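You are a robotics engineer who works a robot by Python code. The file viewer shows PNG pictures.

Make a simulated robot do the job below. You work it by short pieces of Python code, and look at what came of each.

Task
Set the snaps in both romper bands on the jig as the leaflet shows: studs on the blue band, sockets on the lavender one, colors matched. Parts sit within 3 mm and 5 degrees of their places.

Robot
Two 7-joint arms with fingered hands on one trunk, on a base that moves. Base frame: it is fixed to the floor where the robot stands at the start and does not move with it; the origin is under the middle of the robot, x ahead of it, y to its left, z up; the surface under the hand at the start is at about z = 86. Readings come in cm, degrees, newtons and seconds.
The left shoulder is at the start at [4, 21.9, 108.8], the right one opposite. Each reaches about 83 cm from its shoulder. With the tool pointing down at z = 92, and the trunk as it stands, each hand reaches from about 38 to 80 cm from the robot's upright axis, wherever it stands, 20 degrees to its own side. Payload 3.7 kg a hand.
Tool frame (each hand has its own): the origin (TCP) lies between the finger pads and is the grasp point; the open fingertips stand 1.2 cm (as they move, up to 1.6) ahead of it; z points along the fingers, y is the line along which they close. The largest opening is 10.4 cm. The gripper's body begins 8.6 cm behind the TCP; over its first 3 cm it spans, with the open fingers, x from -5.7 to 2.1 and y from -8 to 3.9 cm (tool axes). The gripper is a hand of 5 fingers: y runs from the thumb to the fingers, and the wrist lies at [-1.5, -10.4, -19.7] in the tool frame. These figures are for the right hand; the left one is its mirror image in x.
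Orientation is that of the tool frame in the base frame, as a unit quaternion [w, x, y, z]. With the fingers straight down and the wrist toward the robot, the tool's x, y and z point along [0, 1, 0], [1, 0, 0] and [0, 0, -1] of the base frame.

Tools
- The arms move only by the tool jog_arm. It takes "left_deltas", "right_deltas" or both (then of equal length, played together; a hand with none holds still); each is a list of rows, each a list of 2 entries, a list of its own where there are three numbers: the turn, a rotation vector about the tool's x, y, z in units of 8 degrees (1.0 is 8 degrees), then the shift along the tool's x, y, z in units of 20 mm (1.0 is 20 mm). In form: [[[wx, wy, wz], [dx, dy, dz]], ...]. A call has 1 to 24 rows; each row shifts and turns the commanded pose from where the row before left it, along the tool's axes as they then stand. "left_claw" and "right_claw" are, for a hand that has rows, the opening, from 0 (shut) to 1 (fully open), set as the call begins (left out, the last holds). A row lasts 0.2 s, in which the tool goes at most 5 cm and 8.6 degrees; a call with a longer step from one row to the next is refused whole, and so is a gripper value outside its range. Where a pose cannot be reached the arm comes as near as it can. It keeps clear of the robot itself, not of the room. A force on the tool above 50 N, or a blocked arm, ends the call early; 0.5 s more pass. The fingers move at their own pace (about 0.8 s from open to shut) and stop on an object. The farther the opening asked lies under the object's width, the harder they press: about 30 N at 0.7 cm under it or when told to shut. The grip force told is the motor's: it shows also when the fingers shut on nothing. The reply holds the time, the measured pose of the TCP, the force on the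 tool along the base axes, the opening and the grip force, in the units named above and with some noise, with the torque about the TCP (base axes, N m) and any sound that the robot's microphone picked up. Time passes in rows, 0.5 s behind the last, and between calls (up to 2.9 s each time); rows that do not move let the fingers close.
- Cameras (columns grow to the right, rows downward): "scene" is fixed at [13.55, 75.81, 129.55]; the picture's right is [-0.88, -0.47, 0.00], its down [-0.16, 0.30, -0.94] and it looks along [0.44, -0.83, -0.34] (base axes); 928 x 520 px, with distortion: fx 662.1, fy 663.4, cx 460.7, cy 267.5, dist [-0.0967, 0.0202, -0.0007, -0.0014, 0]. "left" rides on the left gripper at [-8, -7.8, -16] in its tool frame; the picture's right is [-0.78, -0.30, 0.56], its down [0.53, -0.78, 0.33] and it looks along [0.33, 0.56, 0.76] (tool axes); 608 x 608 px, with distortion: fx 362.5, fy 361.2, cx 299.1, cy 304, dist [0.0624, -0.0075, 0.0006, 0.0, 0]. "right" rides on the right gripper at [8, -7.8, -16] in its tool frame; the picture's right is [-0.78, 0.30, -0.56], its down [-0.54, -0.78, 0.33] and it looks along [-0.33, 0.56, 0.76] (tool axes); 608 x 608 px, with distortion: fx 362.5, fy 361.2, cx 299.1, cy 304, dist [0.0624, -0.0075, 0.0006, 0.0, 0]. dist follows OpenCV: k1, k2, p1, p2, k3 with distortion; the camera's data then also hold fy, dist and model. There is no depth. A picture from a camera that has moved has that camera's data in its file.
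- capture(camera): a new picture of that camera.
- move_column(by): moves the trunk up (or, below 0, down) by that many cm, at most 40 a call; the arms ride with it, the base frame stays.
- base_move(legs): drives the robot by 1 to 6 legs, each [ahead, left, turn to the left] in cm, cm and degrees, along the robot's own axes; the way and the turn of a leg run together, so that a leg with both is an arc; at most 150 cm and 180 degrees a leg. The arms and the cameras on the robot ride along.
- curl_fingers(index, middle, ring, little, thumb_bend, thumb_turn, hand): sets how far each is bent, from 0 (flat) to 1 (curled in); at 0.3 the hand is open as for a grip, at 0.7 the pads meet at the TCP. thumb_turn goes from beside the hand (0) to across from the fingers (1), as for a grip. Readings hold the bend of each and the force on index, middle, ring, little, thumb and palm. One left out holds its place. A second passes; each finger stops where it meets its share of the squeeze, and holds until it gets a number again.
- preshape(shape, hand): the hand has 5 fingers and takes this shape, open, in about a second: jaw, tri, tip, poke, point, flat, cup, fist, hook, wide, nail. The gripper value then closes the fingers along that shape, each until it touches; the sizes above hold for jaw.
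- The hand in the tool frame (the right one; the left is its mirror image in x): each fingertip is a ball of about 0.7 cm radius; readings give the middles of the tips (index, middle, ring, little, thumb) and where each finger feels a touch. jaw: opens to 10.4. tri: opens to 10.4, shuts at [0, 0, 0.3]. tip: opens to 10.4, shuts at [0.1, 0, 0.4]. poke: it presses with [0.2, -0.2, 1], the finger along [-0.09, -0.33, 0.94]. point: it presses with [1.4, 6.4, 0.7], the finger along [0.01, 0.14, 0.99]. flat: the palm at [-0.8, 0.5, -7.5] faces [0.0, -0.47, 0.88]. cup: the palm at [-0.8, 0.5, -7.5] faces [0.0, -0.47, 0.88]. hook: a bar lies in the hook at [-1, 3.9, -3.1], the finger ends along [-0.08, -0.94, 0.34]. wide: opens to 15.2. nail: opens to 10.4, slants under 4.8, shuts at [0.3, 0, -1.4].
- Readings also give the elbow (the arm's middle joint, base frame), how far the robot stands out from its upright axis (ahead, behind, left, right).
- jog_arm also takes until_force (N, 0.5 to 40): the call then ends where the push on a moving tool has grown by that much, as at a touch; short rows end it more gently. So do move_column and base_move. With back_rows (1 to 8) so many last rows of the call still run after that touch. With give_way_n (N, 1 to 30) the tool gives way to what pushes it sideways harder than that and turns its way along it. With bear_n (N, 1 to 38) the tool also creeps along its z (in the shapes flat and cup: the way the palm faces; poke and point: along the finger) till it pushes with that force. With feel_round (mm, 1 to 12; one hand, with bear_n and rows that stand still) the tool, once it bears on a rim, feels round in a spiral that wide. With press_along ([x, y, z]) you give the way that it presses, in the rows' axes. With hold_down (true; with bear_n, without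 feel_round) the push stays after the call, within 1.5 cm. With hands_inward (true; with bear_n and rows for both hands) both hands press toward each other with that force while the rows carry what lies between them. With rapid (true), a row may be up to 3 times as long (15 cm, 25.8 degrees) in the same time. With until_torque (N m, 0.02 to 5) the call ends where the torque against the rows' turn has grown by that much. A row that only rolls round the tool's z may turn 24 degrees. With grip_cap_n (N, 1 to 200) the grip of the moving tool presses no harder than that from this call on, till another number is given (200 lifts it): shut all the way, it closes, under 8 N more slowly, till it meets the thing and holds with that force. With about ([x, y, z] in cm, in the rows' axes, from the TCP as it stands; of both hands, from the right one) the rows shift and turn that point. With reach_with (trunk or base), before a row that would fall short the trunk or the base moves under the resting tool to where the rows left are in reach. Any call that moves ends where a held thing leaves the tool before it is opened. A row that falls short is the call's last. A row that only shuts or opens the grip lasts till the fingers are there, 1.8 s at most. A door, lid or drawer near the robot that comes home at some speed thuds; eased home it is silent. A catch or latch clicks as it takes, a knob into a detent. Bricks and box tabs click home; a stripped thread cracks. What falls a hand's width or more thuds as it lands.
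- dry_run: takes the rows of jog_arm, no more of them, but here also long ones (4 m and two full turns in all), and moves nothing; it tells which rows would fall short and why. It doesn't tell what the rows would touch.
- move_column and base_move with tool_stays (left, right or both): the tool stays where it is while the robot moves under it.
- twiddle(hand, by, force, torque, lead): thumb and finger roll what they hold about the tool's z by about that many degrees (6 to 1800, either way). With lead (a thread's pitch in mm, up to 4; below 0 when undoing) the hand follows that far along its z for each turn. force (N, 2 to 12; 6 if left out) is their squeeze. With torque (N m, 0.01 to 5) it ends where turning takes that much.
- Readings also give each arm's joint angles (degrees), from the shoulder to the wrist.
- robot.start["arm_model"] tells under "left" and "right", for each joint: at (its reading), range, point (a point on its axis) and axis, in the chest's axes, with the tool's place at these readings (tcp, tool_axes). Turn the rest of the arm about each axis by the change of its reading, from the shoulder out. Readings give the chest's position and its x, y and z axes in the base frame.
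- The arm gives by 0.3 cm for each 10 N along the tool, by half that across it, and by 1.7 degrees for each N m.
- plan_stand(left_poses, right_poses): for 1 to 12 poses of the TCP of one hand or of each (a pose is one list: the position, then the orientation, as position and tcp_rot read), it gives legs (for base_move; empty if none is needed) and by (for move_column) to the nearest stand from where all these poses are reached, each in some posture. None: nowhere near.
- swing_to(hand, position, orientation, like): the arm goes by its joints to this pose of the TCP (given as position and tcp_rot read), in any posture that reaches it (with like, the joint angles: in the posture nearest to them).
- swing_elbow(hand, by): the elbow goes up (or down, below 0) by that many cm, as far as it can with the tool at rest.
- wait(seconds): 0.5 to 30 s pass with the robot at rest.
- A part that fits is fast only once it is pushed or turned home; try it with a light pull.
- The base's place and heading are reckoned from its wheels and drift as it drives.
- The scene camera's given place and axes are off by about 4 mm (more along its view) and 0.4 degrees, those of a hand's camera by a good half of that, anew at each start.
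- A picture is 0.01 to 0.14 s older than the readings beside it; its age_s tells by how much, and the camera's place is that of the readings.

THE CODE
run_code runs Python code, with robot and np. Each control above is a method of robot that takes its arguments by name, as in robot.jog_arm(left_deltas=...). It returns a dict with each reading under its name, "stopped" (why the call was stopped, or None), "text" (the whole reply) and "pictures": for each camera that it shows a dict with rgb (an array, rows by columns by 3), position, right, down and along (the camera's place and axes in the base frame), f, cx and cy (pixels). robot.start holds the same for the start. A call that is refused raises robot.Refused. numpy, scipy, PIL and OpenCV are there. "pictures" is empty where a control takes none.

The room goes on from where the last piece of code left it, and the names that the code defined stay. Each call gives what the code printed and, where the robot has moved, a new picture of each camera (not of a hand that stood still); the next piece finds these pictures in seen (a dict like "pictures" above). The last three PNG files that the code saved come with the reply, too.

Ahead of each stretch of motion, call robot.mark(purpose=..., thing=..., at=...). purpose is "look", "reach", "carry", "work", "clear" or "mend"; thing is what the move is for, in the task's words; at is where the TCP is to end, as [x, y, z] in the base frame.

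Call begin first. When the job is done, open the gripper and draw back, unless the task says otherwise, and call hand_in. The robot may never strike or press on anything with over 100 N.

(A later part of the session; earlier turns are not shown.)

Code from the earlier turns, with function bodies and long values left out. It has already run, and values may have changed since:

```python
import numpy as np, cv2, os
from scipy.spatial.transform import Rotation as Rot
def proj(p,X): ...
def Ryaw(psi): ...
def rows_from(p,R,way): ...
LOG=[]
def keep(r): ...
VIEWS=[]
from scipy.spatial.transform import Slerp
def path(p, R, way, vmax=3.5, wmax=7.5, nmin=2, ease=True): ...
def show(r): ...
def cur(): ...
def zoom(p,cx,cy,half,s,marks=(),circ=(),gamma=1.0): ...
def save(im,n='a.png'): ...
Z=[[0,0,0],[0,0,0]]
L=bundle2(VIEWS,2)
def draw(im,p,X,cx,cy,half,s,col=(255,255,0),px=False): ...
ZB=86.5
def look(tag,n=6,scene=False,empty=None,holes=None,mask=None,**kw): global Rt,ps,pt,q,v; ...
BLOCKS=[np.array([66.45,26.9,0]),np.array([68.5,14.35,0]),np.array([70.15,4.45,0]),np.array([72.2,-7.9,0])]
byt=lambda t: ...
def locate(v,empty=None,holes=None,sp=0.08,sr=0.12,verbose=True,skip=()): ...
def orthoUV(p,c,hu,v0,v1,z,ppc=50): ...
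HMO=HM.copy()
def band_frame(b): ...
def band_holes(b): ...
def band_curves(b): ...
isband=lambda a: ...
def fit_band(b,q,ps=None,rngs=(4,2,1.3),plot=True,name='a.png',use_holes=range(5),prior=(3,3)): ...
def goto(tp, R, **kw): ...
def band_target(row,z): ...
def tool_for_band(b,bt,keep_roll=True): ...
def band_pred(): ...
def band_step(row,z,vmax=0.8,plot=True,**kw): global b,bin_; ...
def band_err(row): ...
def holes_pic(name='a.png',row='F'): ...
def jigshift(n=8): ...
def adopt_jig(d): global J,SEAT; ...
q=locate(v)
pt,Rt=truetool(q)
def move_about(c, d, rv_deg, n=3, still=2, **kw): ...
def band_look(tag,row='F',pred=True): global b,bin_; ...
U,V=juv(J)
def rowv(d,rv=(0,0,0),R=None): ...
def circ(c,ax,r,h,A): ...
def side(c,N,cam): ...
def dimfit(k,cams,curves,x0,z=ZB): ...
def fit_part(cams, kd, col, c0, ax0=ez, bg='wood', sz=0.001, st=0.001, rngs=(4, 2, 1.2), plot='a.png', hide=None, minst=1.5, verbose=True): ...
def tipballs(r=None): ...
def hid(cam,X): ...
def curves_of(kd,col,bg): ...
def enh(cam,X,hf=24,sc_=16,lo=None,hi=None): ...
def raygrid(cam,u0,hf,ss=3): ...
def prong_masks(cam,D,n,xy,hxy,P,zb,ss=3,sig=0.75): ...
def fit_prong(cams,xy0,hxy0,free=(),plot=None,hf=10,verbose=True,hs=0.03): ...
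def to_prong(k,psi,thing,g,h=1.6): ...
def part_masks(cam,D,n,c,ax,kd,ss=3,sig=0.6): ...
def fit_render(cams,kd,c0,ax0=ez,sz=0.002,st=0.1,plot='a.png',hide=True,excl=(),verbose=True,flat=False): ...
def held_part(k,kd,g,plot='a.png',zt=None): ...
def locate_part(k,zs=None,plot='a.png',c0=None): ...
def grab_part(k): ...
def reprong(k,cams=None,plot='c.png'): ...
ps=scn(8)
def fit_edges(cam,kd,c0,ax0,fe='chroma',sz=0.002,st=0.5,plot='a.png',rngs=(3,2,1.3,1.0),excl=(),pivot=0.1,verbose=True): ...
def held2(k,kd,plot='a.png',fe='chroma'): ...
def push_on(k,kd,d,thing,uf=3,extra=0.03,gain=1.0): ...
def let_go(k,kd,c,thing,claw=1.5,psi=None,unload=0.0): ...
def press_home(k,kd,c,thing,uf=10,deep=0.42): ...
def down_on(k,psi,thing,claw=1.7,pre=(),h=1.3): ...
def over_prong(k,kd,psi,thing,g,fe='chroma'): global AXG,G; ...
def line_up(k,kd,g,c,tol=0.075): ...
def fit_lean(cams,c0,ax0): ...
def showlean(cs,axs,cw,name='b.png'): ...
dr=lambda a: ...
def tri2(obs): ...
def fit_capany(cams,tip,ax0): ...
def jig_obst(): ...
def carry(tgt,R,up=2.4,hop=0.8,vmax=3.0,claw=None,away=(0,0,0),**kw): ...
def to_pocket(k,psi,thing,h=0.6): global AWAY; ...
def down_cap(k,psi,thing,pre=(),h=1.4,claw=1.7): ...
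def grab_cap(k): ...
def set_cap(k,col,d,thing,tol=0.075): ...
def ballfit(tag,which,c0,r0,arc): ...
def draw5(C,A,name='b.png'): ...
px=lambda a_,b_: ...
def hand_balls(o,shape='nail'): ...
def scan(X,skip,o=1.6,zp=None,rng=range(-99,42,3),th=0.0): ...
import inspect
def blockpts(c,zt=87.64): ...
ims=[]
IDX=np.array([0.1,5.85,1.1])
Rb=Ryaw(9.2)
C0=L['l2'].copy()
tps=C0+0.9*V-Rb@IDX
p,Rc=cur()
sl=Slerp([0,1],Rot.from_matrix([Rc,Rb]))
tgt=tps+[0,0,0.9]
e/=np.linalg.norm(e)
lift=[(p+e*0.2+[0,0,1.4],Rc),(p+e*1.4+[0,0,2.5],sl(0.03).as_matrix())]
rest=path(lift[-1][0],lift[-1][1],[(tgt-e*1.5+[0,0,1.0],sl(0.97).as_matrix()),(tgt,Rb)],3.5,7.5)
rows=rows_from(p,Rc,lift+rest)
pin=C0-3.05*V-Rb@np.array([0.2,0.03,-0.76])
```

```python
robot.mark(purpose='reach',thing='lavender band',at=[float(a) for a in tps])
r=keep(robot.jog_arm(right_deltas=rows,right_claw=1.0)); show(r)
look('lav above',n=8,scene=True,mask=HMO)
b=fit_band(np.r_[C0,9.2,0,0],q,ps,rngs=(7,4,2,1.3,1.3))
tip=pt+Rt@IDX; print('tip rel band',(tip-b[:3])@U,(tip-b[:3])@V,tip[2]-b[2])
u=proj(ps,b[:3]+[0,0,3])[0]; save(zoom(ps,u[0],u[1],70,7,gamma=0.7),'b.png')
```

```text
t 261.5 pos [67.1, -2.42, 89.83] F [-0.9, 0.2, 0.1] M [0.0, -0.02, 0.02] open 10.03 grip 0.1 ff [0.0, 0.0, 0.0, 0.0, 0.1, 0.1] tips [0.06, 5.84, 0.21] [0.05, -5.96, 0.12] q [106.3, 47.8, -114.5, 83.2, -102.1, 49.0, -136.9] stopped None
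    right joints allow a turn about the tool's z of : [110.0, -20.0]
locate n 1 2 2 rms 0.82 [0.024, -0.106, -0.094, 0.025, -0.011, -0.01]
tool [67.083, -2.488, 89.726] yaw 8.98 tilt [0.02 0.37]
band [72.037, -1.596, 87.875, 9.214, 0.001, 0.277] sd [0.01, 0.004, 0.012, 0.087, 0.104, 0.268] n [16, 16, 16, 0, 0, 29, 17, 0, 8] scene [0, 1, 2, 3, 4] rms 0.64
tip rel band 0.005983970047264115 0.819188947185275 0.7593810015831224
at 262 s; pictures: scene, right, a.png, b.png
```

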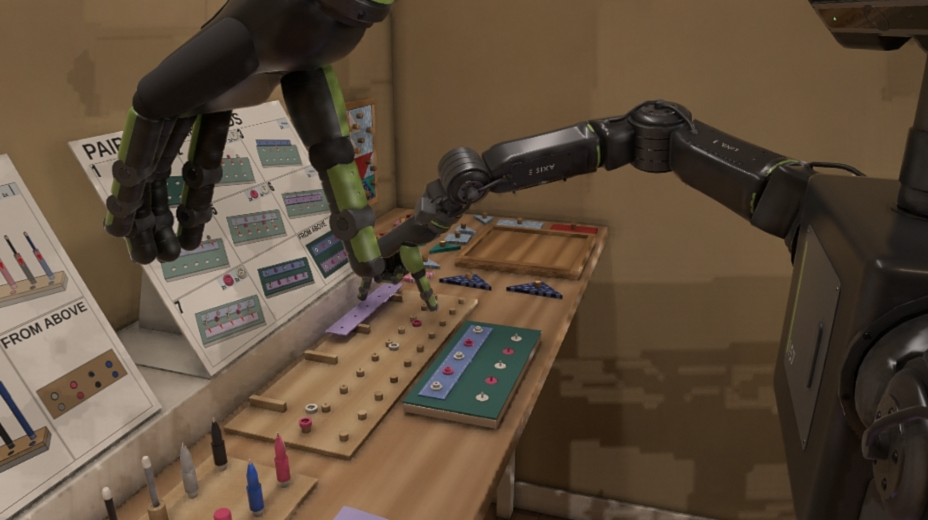

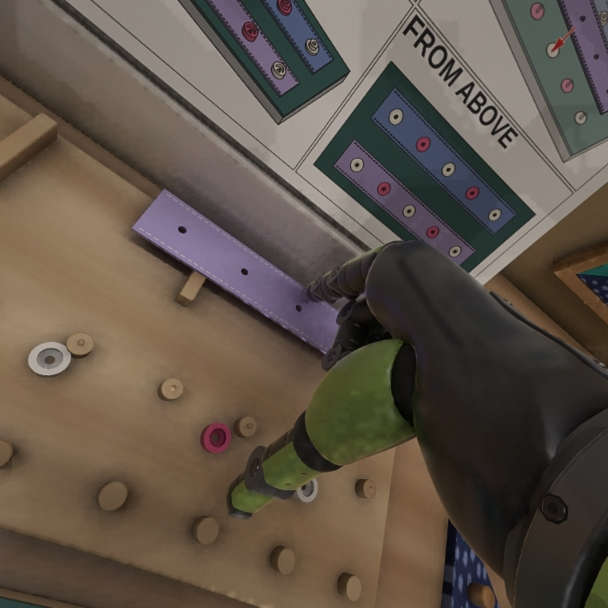

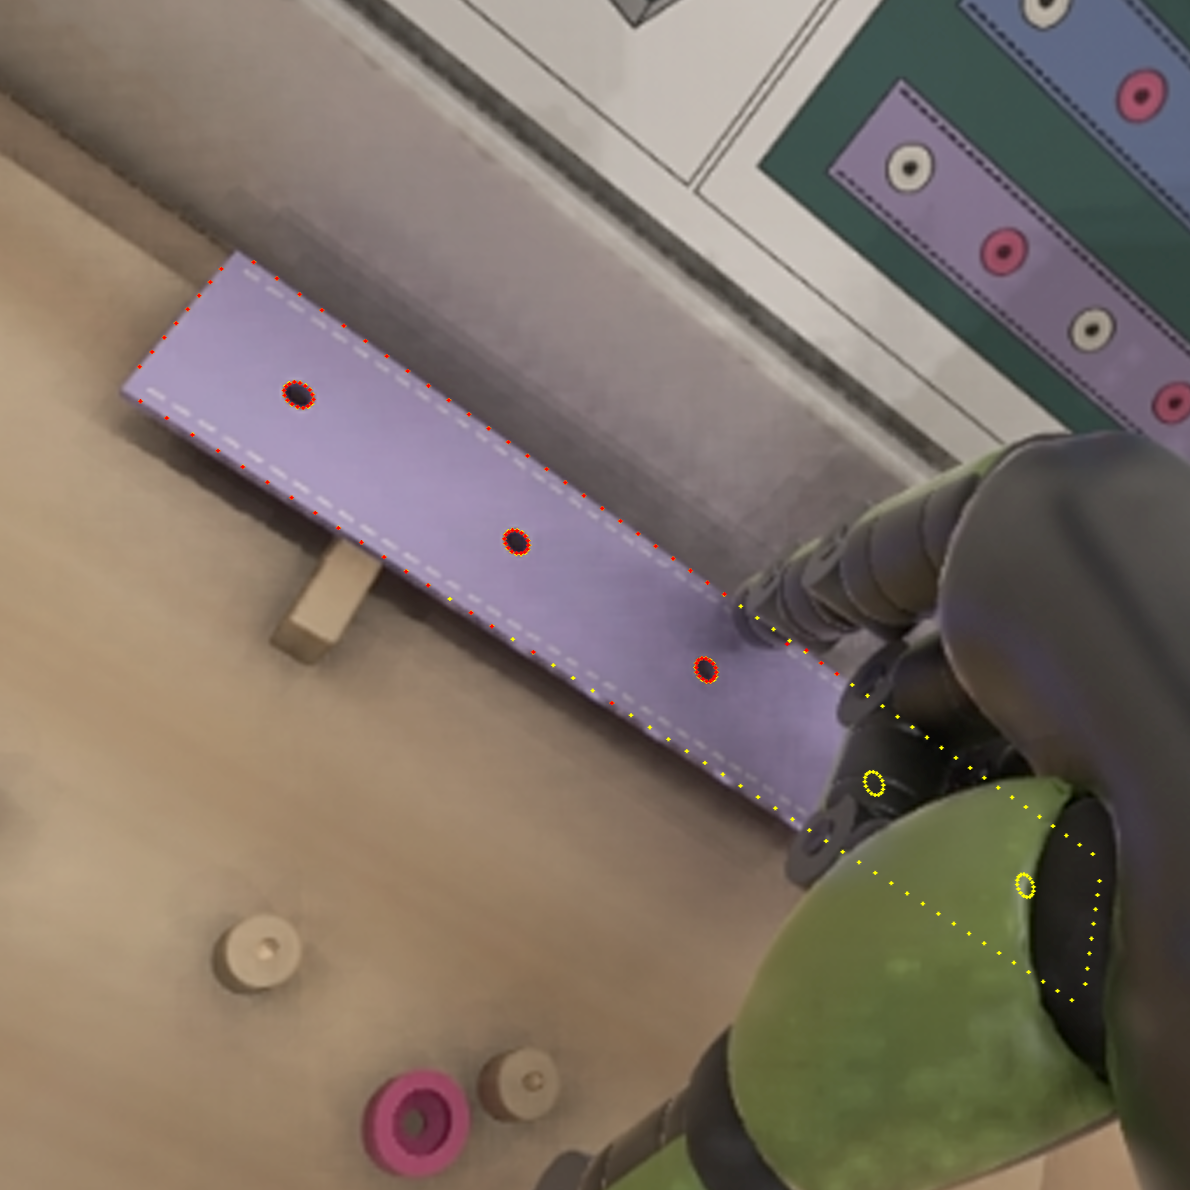

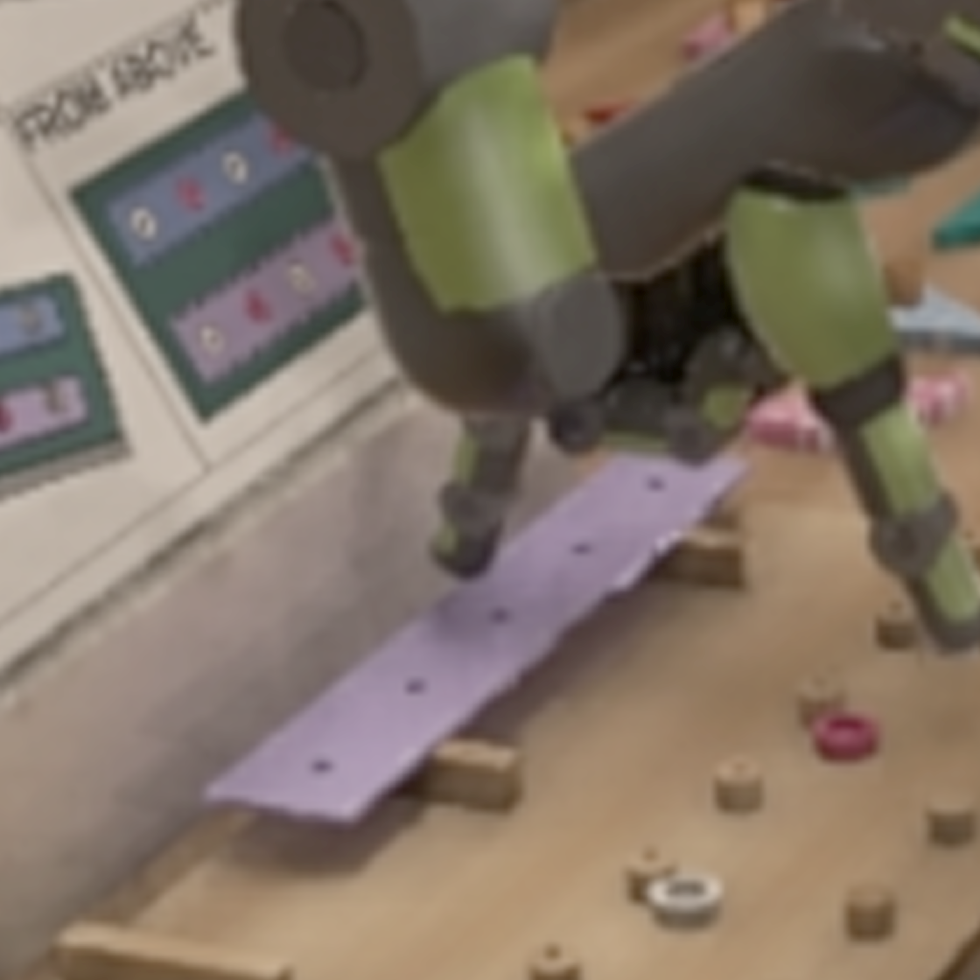

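```python
HOLES=[]; b0=b.copy()
dz=-(tip[2]-b[2])
r=keep(robot.jog_arm(right_deltas=[rowv(np.r_[0.05*V[:2],dz*0.6]),rowv([0,0,dz*0.4-0.03])],until_force=3)); show(r)
robot.mark(purpose='work',thing='lavender band',at=[float(a) for a in tps-1.9*V])
r=keep(robot.jog_arm(right_deltas=[Z]+[rowv(-V*a) for a in (0.3,0.35,0.35,0.25)],bear_n=3)); show(r)
look('lav slid1',n=8,scene=True,mask=HMO)
g=b0.copy(); g[:3]+= (((pt+Rt@np.r_[np.array(r['right_fingertips'][0])[:2],1.1])-tip)@V)*V; print(g)
b=fit_band(g,q,ps,rngs=(9,7,4,2,1.3,1.3)); print('slid',(b[:3]-b0[:3])@V,(b[:3]-b0[:3])@U,b[3]-b0[3])
u=proj(ps,b[:3]+[0,0,1])[0]; save(zoom(ps,u[0],u[1],60,7,gamma=0.7),'b.png')
```

```text
t 262.3 pos [67.18, -2.42, 89.06] F [0.4, -0.4, 0.7] M [0.03, -0.03, -0.02] open 10.03 grip 0.1 ff [0.5, 0.1, 0.1, 0.0, 0.1, 0.0] tips [0.06, 5.84, 0.21] [0.05, -5.96, 0.12] q [105.4, 47.6, -114.7, 83.0, -102.8, 48.2, -136.4] stopped None
    right_touch : [[0.05, 5.85, 0.93], None, None, None, None]
    right joints allow a turn about the tool's z of : [110.0, -20.0]
t 263.7 pos [65.9, -2.71, 88.96] F [1.2, 0.6, 2.6] M [0.03, -0.19, 0.0] open 9.31 grip 0.1 ff [2.4, 0.1, 0.0, 0.0, 0.1, 0.0] tips [0.02, 5.85, 0.22] [0.05, -5.96, 0.12] q [105.9, 49.6, -115.1, 86.8, -105.2, 48.4, -133.8] stopped None
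    right_touch : [[0.09, 5.91, 0.66], None, None, None, None]
    right joints allow a turn about the tool's z of : [120.0, -20.0]
locate n 5 0 2 rms 0.64 [0.046, 0.015, -0.086, 0.049, 0.01, -0.055]
tool [65.964, -2.586, 88.831] yaw 8.9 tilt [0.4  0.49]
[70.94 -1.78 87.87  9.21  0.    0.28]
band [70.9, -1.715, 87.901, 8.792, 0.186, 1.007] sd [0.024, 0.006, 0.03, 0.241, 0.312, 0.355] n [16, 16, 11, 0, 0, 12, 27, 0, 8] scene [0, 1] rms 1.55
slid -1.1412461379467727 -0.0680955425025756 -0.4213752635305603
at 266 s; pictures: scene, right, a.png, b.png
```

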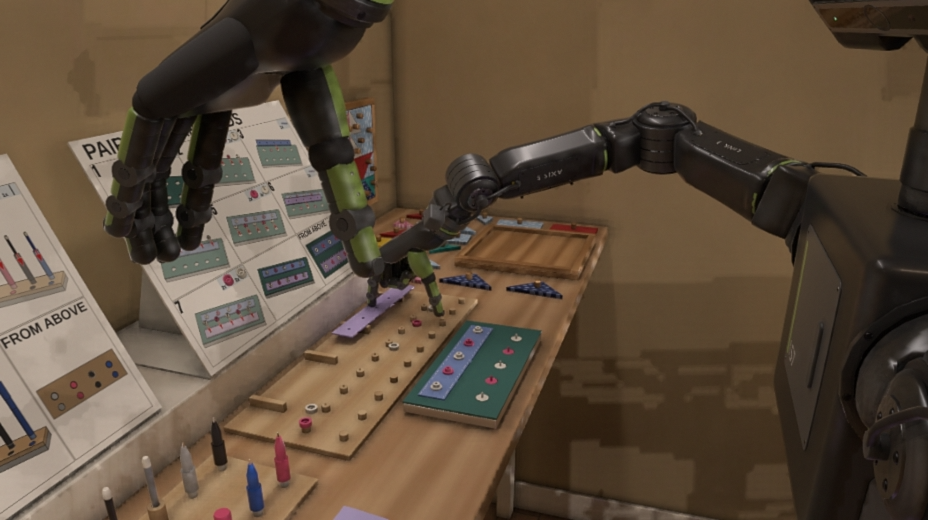

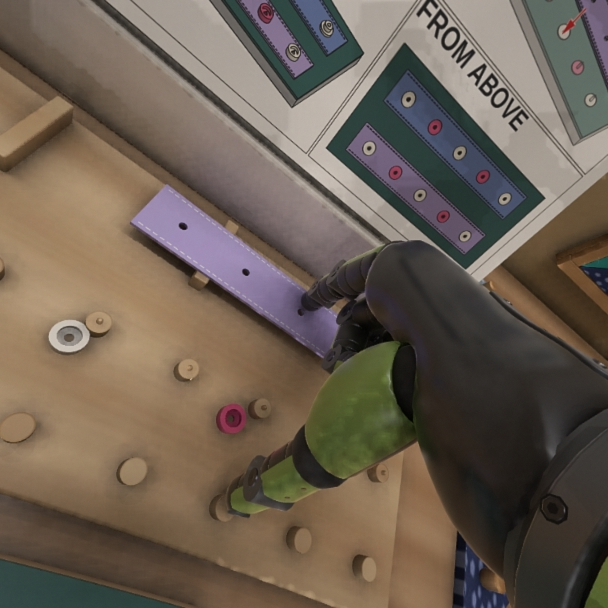

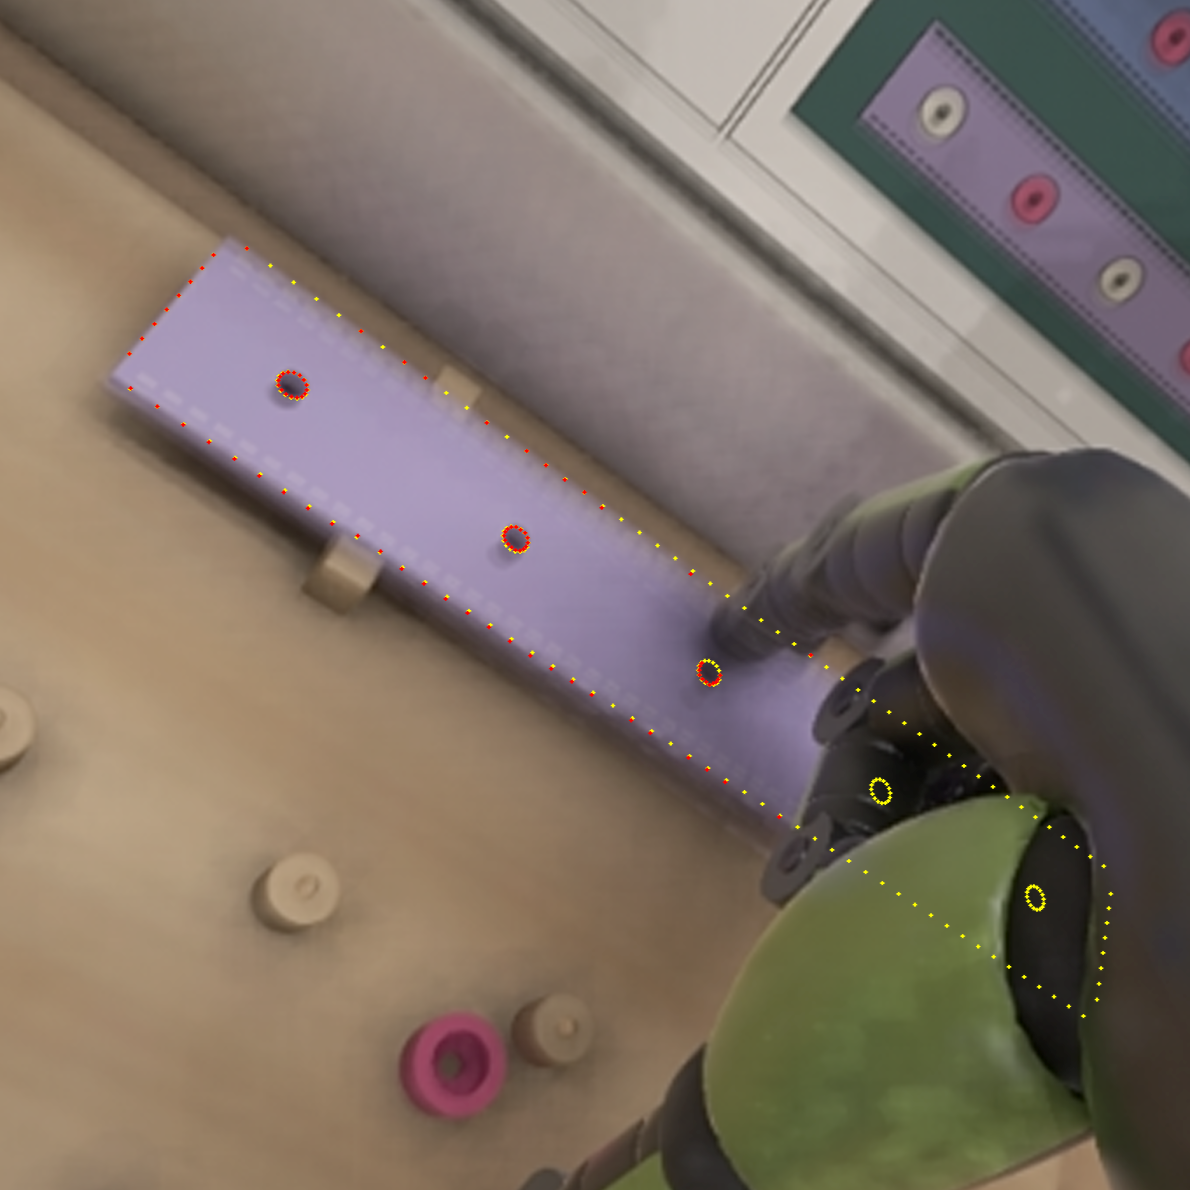

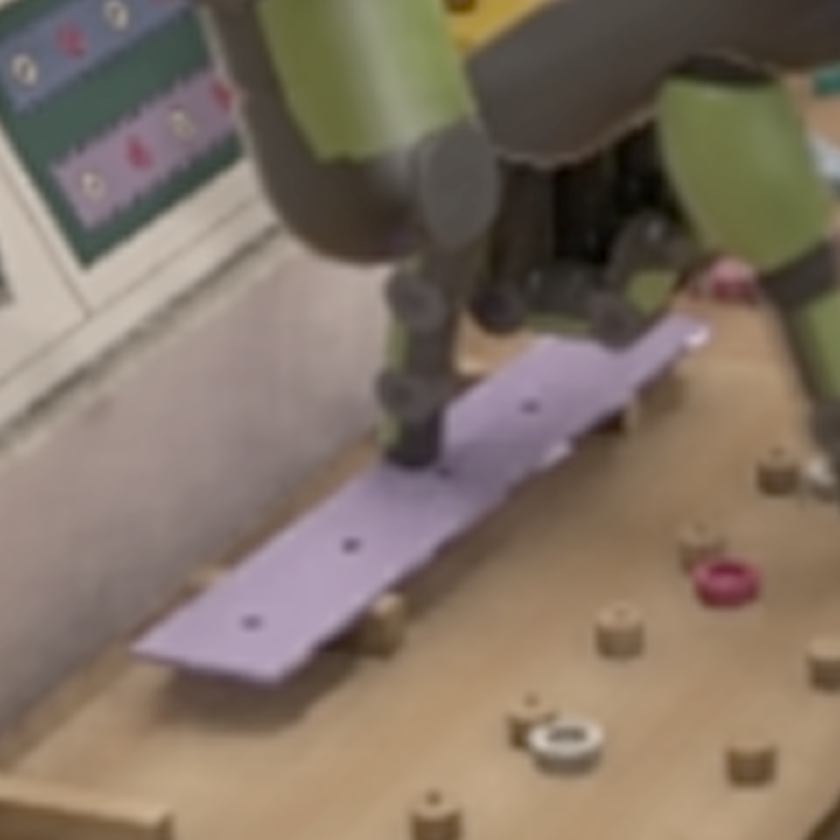

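```python
rr=robot.capture(camera='right'); print(rr['text'][:900]); print(rr.keys())
look('lav slid1b',n=8,scene=True,mask=HMO)
best=None
for s_,yw in ((2.0,0),(2.0,-4),(2.5,-4),(1.5,-3)):
    g=b0.copy(); g[:3]-=s_*V; g[3]+=yw
    b=fit_band(g,q,ps,rngs=(9,7,4,2,1.3,1.3),plot=False); print('slid',(b[:3]-b0[:3])@V,(b[:3]-b0[:3])@U,b[3]-b0[3])
b=fit_band(b,q,ps)
```

```text
taken
dict_keys(['stopped', 'text', 'taken', 'pictures'])
locate n 10 0 2 rms 0.63 [0.025, -0.054, 0.045, -0.016, -0.006, 0.013]
tool [66.067, -2.555, 89.024] yaw 8.9 tilt [0.78 0.64]
band [70.383, -1.712, 87.858, 6.461, -0.16, 0.158] sd [0.013, 0.004, 0.016, 0.121, 0.143, 0.253] n [16, 16, 10, 0, 0, 26, 21, 0, 8] scene [0, 1, 3] rms 0.50
slid -1.650851440614768 -0.15444074771124144 -2.7529192741063406
band [70.383, -1.712, 87.858, 6.461, -0.16, 0.158] sd [0.013, 0.004, 0.016, 0.121, 0.143, 0.253] n [16, 16, 10, 0, 0, 26, 21, 0, 8] scene [0, 1, 3] rms 0.50
slid -1.6508541372615895 -0.15444493614984747 -2.753103497178386
band [70.383, -1.712, 87.858, 6.461, -0.16, 0.158] sd [0.013, 0.004, 0.016, 0.121, 0.143, 0.253] n [16, 16, 10, 0, 0, 26, 21, 0, 8] scene [0, 1, 3] rms 0.50
slid -1.6508557624536442 -0.15444349578711195 -2.753046875159635
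band [70.383, -1.712, 87.858, 6.461, -0.16, 0.158] sd [0.013, 0.004, 0.016, 0.121, 0.143, 0.253] n [16, 16, 10, 0, 0, 26, 21, 0, 8] scene [0, 1, 3] rms 0.50
slid -1.6508512726098714 -0.15444216559229734 -2.7529901028865957
band [70.383, -1.712, 87.858, 6.465, -0.159, 0.161] sd [0.014, 0.004, 0.016, 0.122, 0.144, 0.255] n [16, 16, 10, 0, 0, 26, 20, 0, 8] scene [0, 1, 3] rms 0.51
at 270 s; pictures: a.png
```

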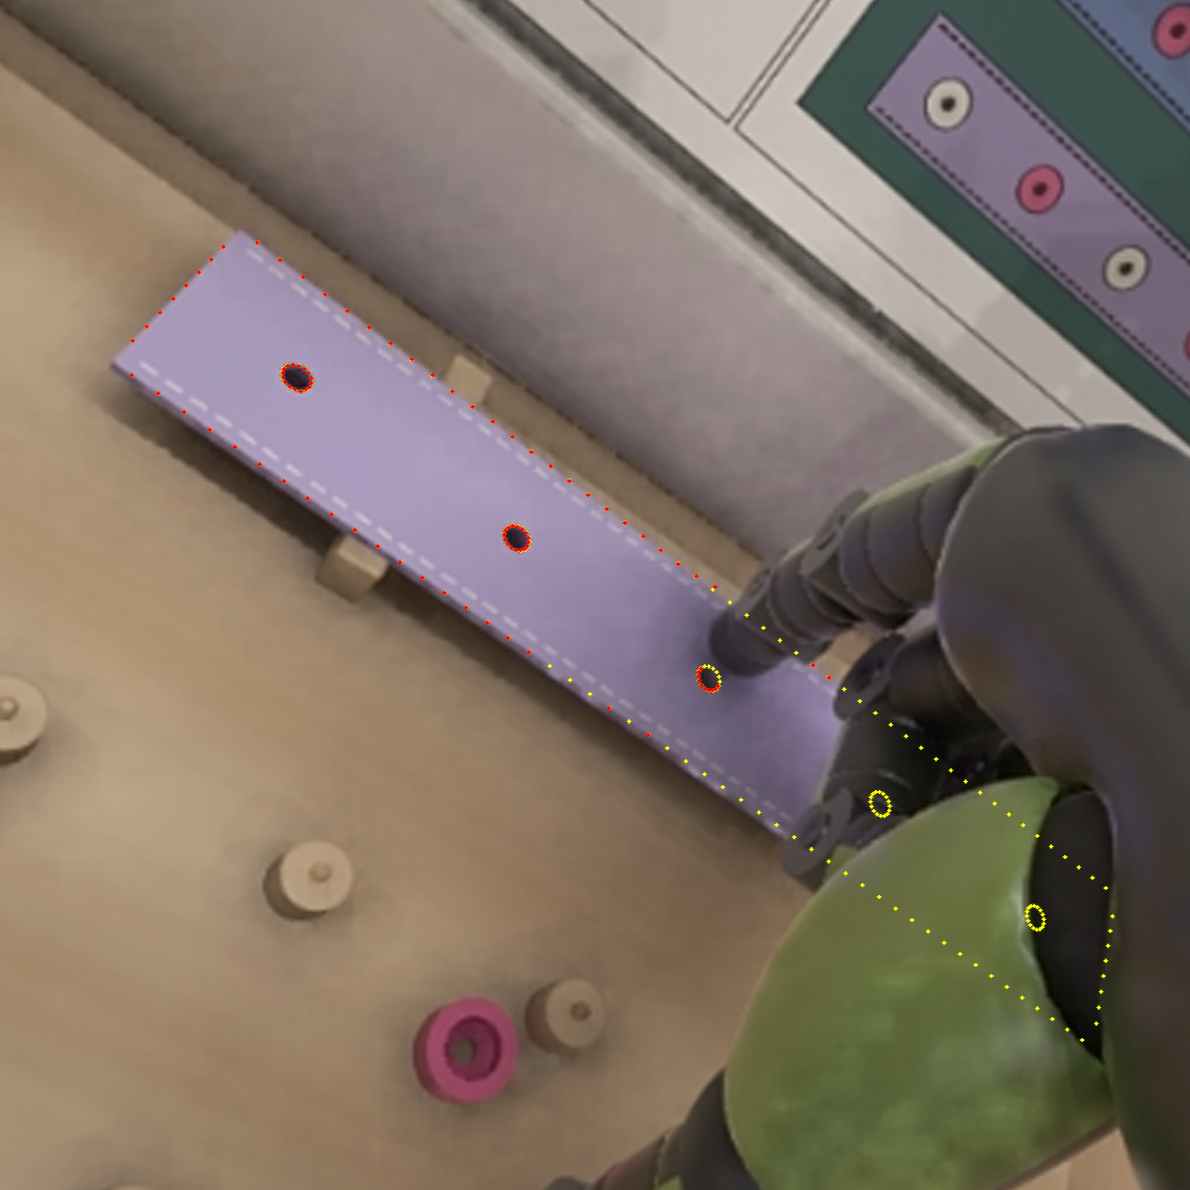

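```python
look('lav slid1c',n=8,scene=True,mask=HMO)
b=fit_band(b,q,ps,plot=False); print('slid',(b[:3]-b0[:3])@V,(b[:3]-b0[:3])@U,b[3]-b0[3])
print(cur()[0], Rt.T@(b[:3]-pt))
```

```text
locate n 10 0 2 rms 0.60 [-0.009, -0.056, 0.075, -0.02, 0.015, 0.056]
tool [66.043, -2.535, 89.049] yaw 8.96 tilt [0.75 0.65]
band [70.372, -1.716, 87.869, 6.429, -0.141, 0.253] sd [0.015, 0.004, 0.018, 0.132, 0.165, 0.255] n [16, 16, 10, 0, 0, 26, 21, 0, 8] scene [0, 1, 3] rms 0.47
slid -1.6617491833048343 -0.15249939770864854 -2.785055644427116
[66.02 -2.49 89.  ] [0.12 4.39 1.25]
at 275 s; pictures: none, as the robot has not moved
```

```python
r=keep(robot.jog_arm(right_deltas=[rowv(-V*a) for a in (0.35,0.45,0.3)])); show(r)
look('lav slid2',n=4,scene=True,mask=HMO)
look('lav slid2',n=8,scene=True,mask=HMO)
g=b.copy(); g[:3]-=1.2*V
b=fit_band(g,q,ps,rngs=(9,7,4,2,1.3,1.3)); print('slid',(b[:3]-b0[:3])@V,(b[:3]-b0[:3])@U,b[3]-b0[3], Rt.T@(b[:3]-pt))
u=proj(ps,b[:3]+[0,0,1])[0]; save(zoom(ps,u[0],u[1],60,7,gamma=0.7),'b.png')
```

```text
t 277.7 pos [65.06, -2.76, 89.07] F [0.9, 1.9, 4.1] M [0.06, -0.27, 0.0] open 9.06 grip 0.1 ff [4.4, 0.0, 0.0, 0.1, 0.0, 0.1] tips [0.1, 5.39, 0.34] [0.05, -5.96, 0.12] q [106.6, 51.2, -115.2, 89.8, -106.8, 48.9, -132.1] stopped None
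    right_touch : [[0.24, 5.58, 0.96], None, None, None, None]
    right joints allow a turn about the tool's z of : [120.0, -20.0]
locate n 15 0 2 rms 0.57 [-0.078, -0.014, -0.123, 0.042, 0.042, -0.001]
tool [65.011, -2.711, 88.979] yaw 8.96 tilt [0.71 0.51]
locate n 15 0 2 rms 0.55 [-0.009, -0.087, -0.15, 0.041, 0.023, -0.043]
tool [65.052, -2.683, 89.057] yaw 9.0 tilt [0.81 0.53]
band [69.744, -1.748, 87.88, 2.906, -0.072, 0.235] sd [0.022, 0.005, 0.026, 0.176, 0.21, 0.255] n [16, 16, 7, 0, 0, 26, 20, 0, 8] scene [0, 1, 3] rms 0.57
slid -2.287088806459801 -0.22273409747392361 -6.308118196365955 [0.18 4.76 1.25]
at 281 s; pictures: scene, right, a.png, b.png
```

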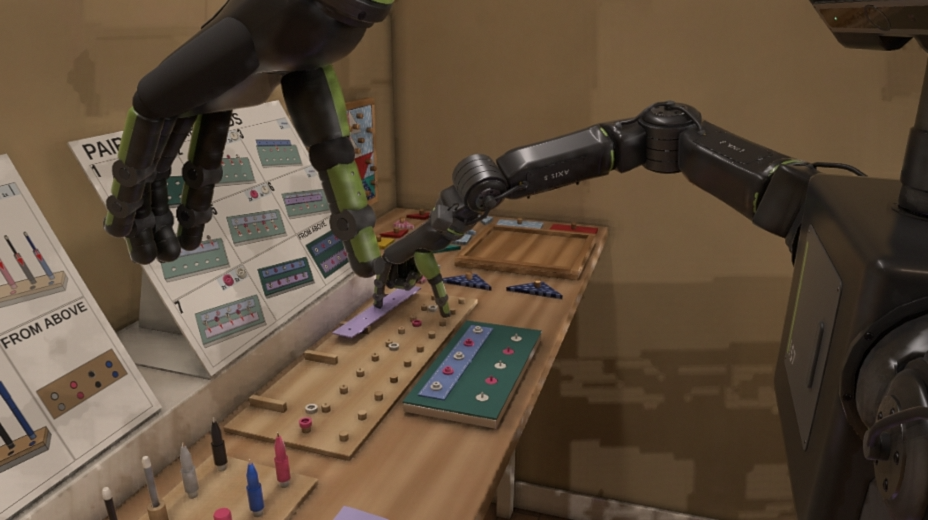

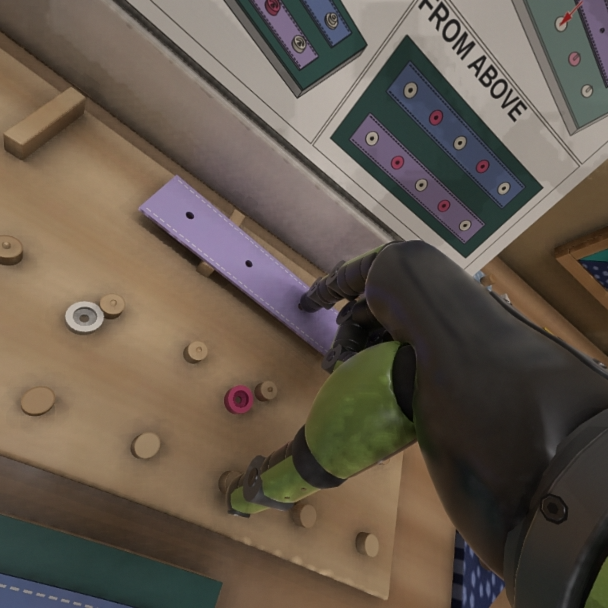

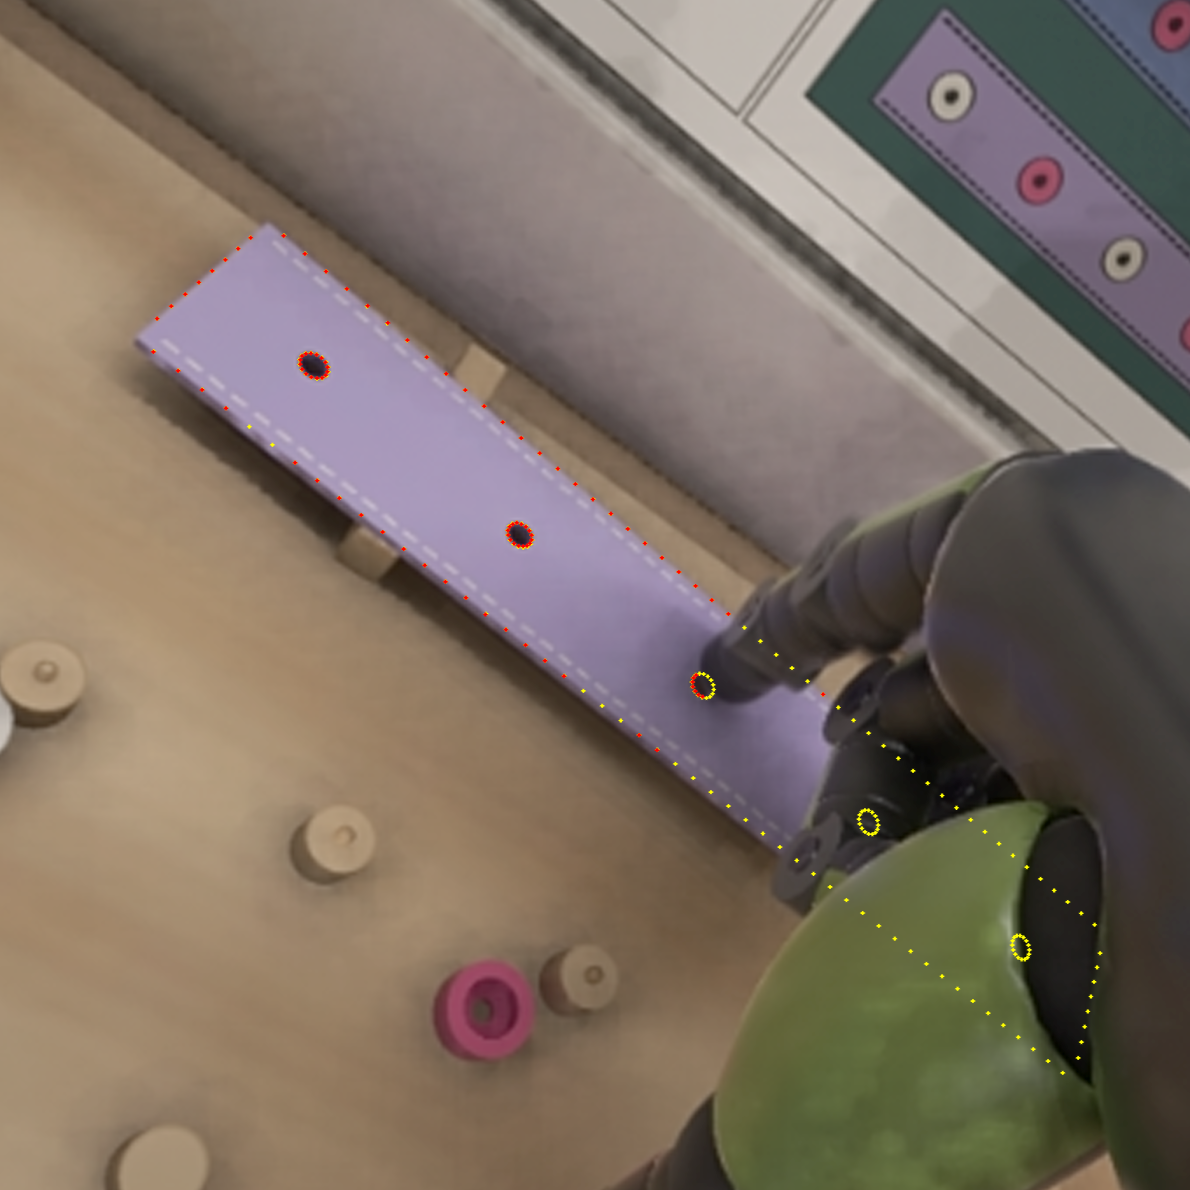

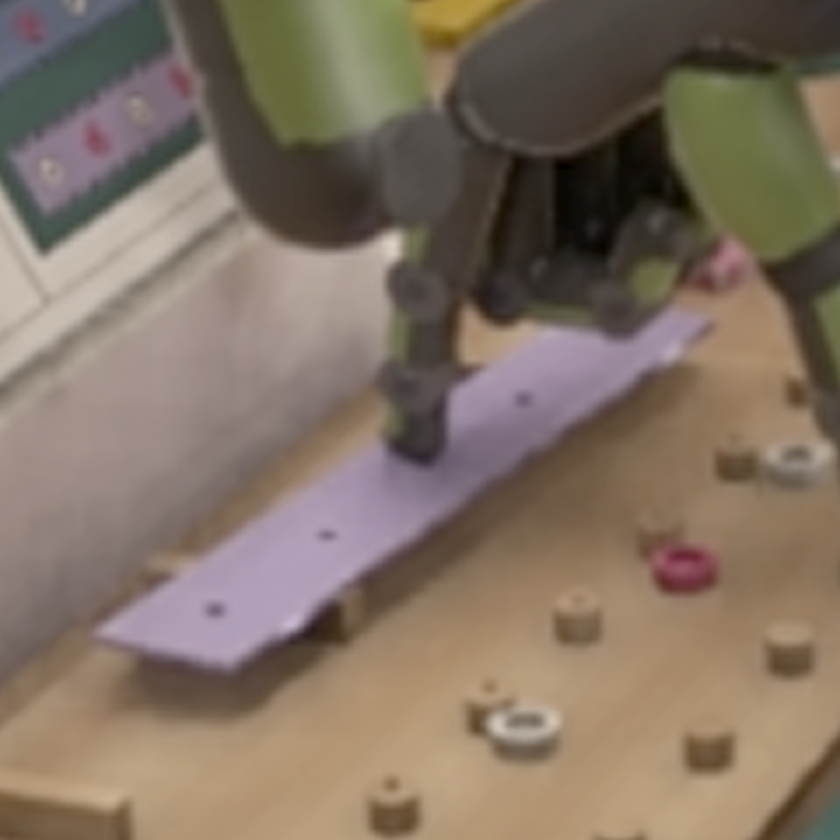

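```python
r=keep(robot.jog_arm(right_deltas=[rowv(-V*a) for a in (0.3,0.3,0.2)])); show(r)
look('lav slid3',n=4,mask=HMO)
look('lav slid3',n=8,scene=True,mask=HMO)
g=b.copy(); g[:3]-=0.6*V; g[3]-=2
b=fit_band(g,q,ps,rngs=(9,7,4,2,1.3,1.3),use_holes=[0,1,3,4]); print('slid',(b[:3]-b0[:3])@V,(b[:3]-b0[:3])@U,b[3]-b0[3], Rt.T@(b[:3]-pt))
u=proj(ps,b[:3]+[0,0,1])[0]; save(zoom(ps,u[0],u[1],60,7,gamma=0.7),'b.png')
```

```text
t 284.4 pos [64.24, -2.79, 89.05] F [2.9, 0.3, 5.9] M [0.03, -0.34, 0.03] open 9.1 grip 0.0 ff [5.9, 0.0, 0.0, 0.0, 0.0, 0.0] tips [-0.02, 5.23, 0.44] [0.05, -5.96, 0.12] q [107.0, 52.6, -115.2, 92.2, -108.2, 49.3, -130.7] stopped None
    right_touch : [[0.19, 5.56, 1.03], None, None, None, None]
    right joints allow a turn about the tool's z of : [130.0, -20.0]
locate n 18 0 2 rms 0.71 [0.14, -0.199, -0.016, -0.058, -0.039, -0.059]
tool [64.211, -2.831, 89.009] yaw 9.0 tilt [1.02 0.58]
locate n 15 0 2 rms 0.73 [0.136, -0.211, -0.008, -0.03, -0.061, -0.034]
tool [64.205, -2.824, 89.005] yaw 9.05 tilt [1.03 0.62]
band [69.593, -1.771, 87.881, 3.541, -0.053, 0.612] sd [0.025, 0.005, 0.027, 0.191, 0.213, 0.268] n [16, 16, 0, 0, 0, 27, 21, 0, 8] scene [0, 1, 3] rms 0.51
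slid -2.43986534941422 -0.22439502295665534 -5.672809803897803 [0.18 5.46 1.23]
at 287 s; pictures: scene, right, a.png, b.png
```

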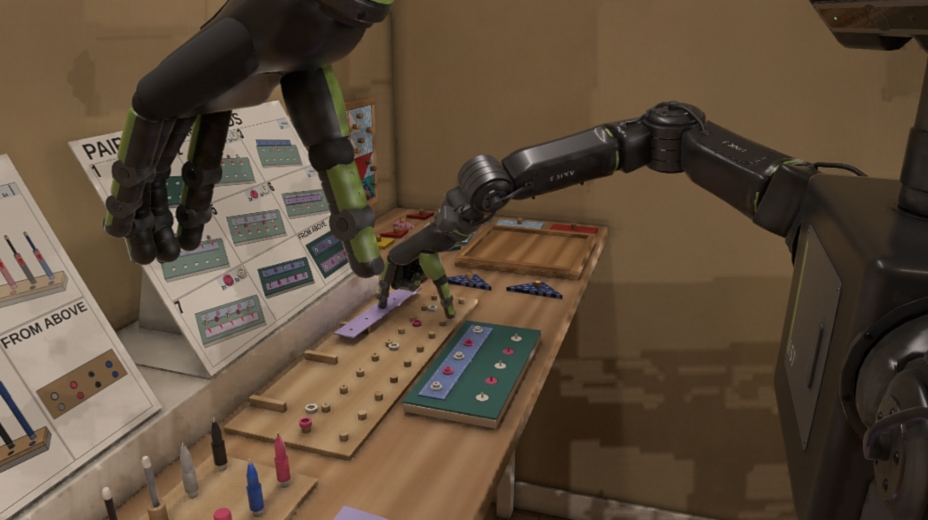

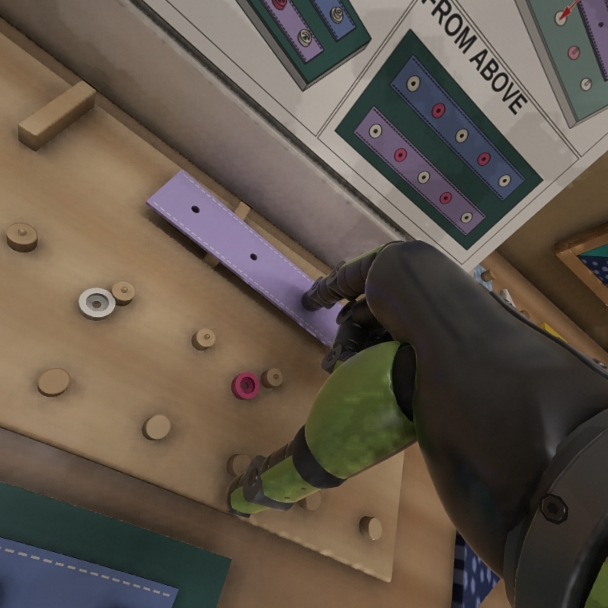

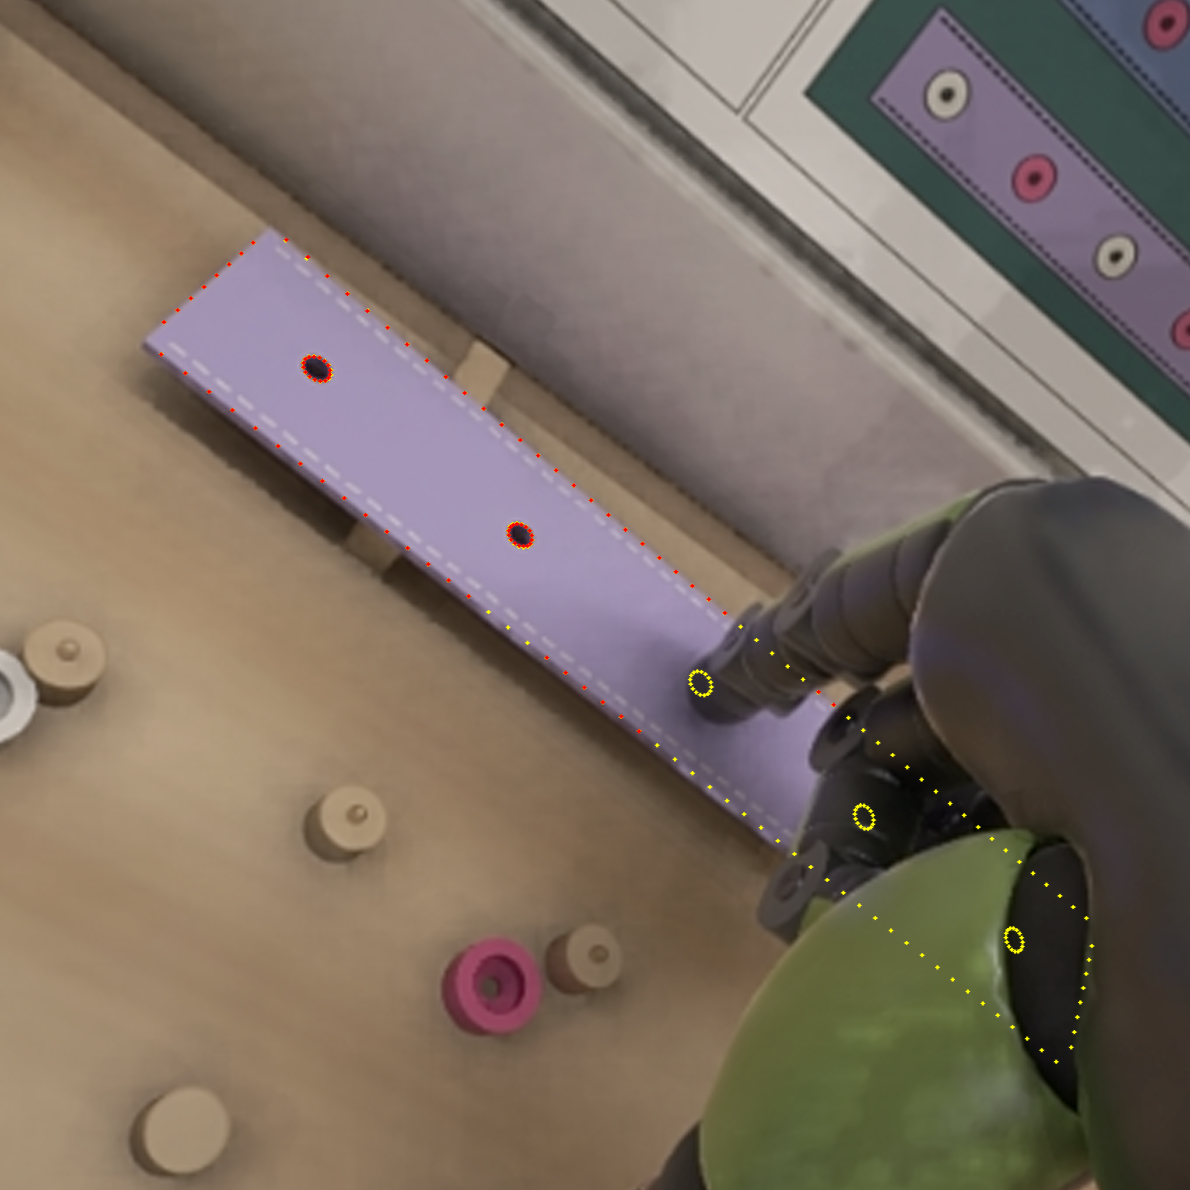

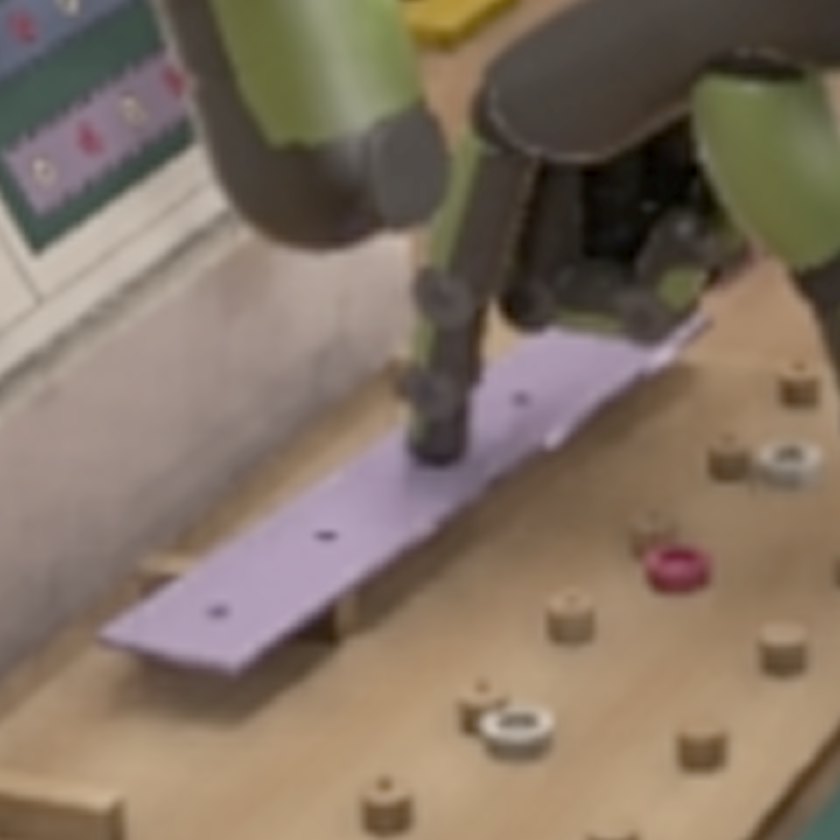

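```python
BALL=np.array([0.05,5.85,0.2])
M=band_frame(b); edge=b[:3]-2.0*M[:,0]+1.7*M[:,1]
tp=np.r_[(edge+(0.7+0.35)*V)[:2],0]-np.r_[(Rb@BALL)[:2],0]; tp[2]=89.55
robot.mark(purpose='mend',thing='lavender band',at=[float(a) for a in np.r_[(tp-1.03*V)[:2],88.25]])
d=tp-pt; d[2]+=0.2; print(d); dxy=np.r_[d[:2],0]
r=keep(robot.jog_arm(right_deltas=[rowv([0,0,0.6]),rowv(dxy*0.25+[0,0,0.35]),rowv(dxy*0.45),rowv(dxy*0.3+[0,0,d[2]-0.95])])); show(r)
look('lav behind',n=8,scene=True,mask=HMO)
b=fit_band(b,q,ps,rngs=(7,4,2,1.3,1.3)); print('slid',(b[:3]-b0[:3])@V,(b[:3]-b0[:3])@U,b[3]-b0[3], Rt.T@(b[:3]-pt))
u=proj(ps,b[:3]+[0,0,1])[0]; save(zoom(ps,u[0],u[1],60,7,gamma=0.7),'b.png')
```

```text
[2.23 2.34 0.75]
t 289.0 pos [66.39, -0.49, 89.4] F [0.3, 0.0, -1.3] M [0.02, 0.01, 0.0] open 9.1 grip 0.0 ff [0.0, 0.1, 0.1, 0.1, 0.1, 0.0] tips [0.03, 5.76, 0.28] [0.05, -5.96, 0.12] q [105.6, 46.7, -113.9, 85.5, -104.9, 49.9, -132.6] stopped None
    right joints allow a turn about the tool's z of : [110.0, -20.0]
locate n 4 0 2 rms 0.54 [0.015, -0.049, -0.029, -0.047, -0.005, 0.094]
tool [66.357, -0.671, 89.314] yaw 8.97 tilt [0.07 0.42]
band [68.969, -1.673, 87.921, -0.919, 0.117, 0.332] sd [0.01, 0.004, 0.01, 0.087, 0.084, 0.313] n [16, 16, 16, 0, 0, 25, 16, 4, 8] scene [0, 1, 2, 3] rms 0.80
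slid -3.0390072308992635 -0.422950475711493 -10.1328996950165 [-1.41  2.42  1.39]
at 291 s; pictures: scene, right, a.png, b.png
```

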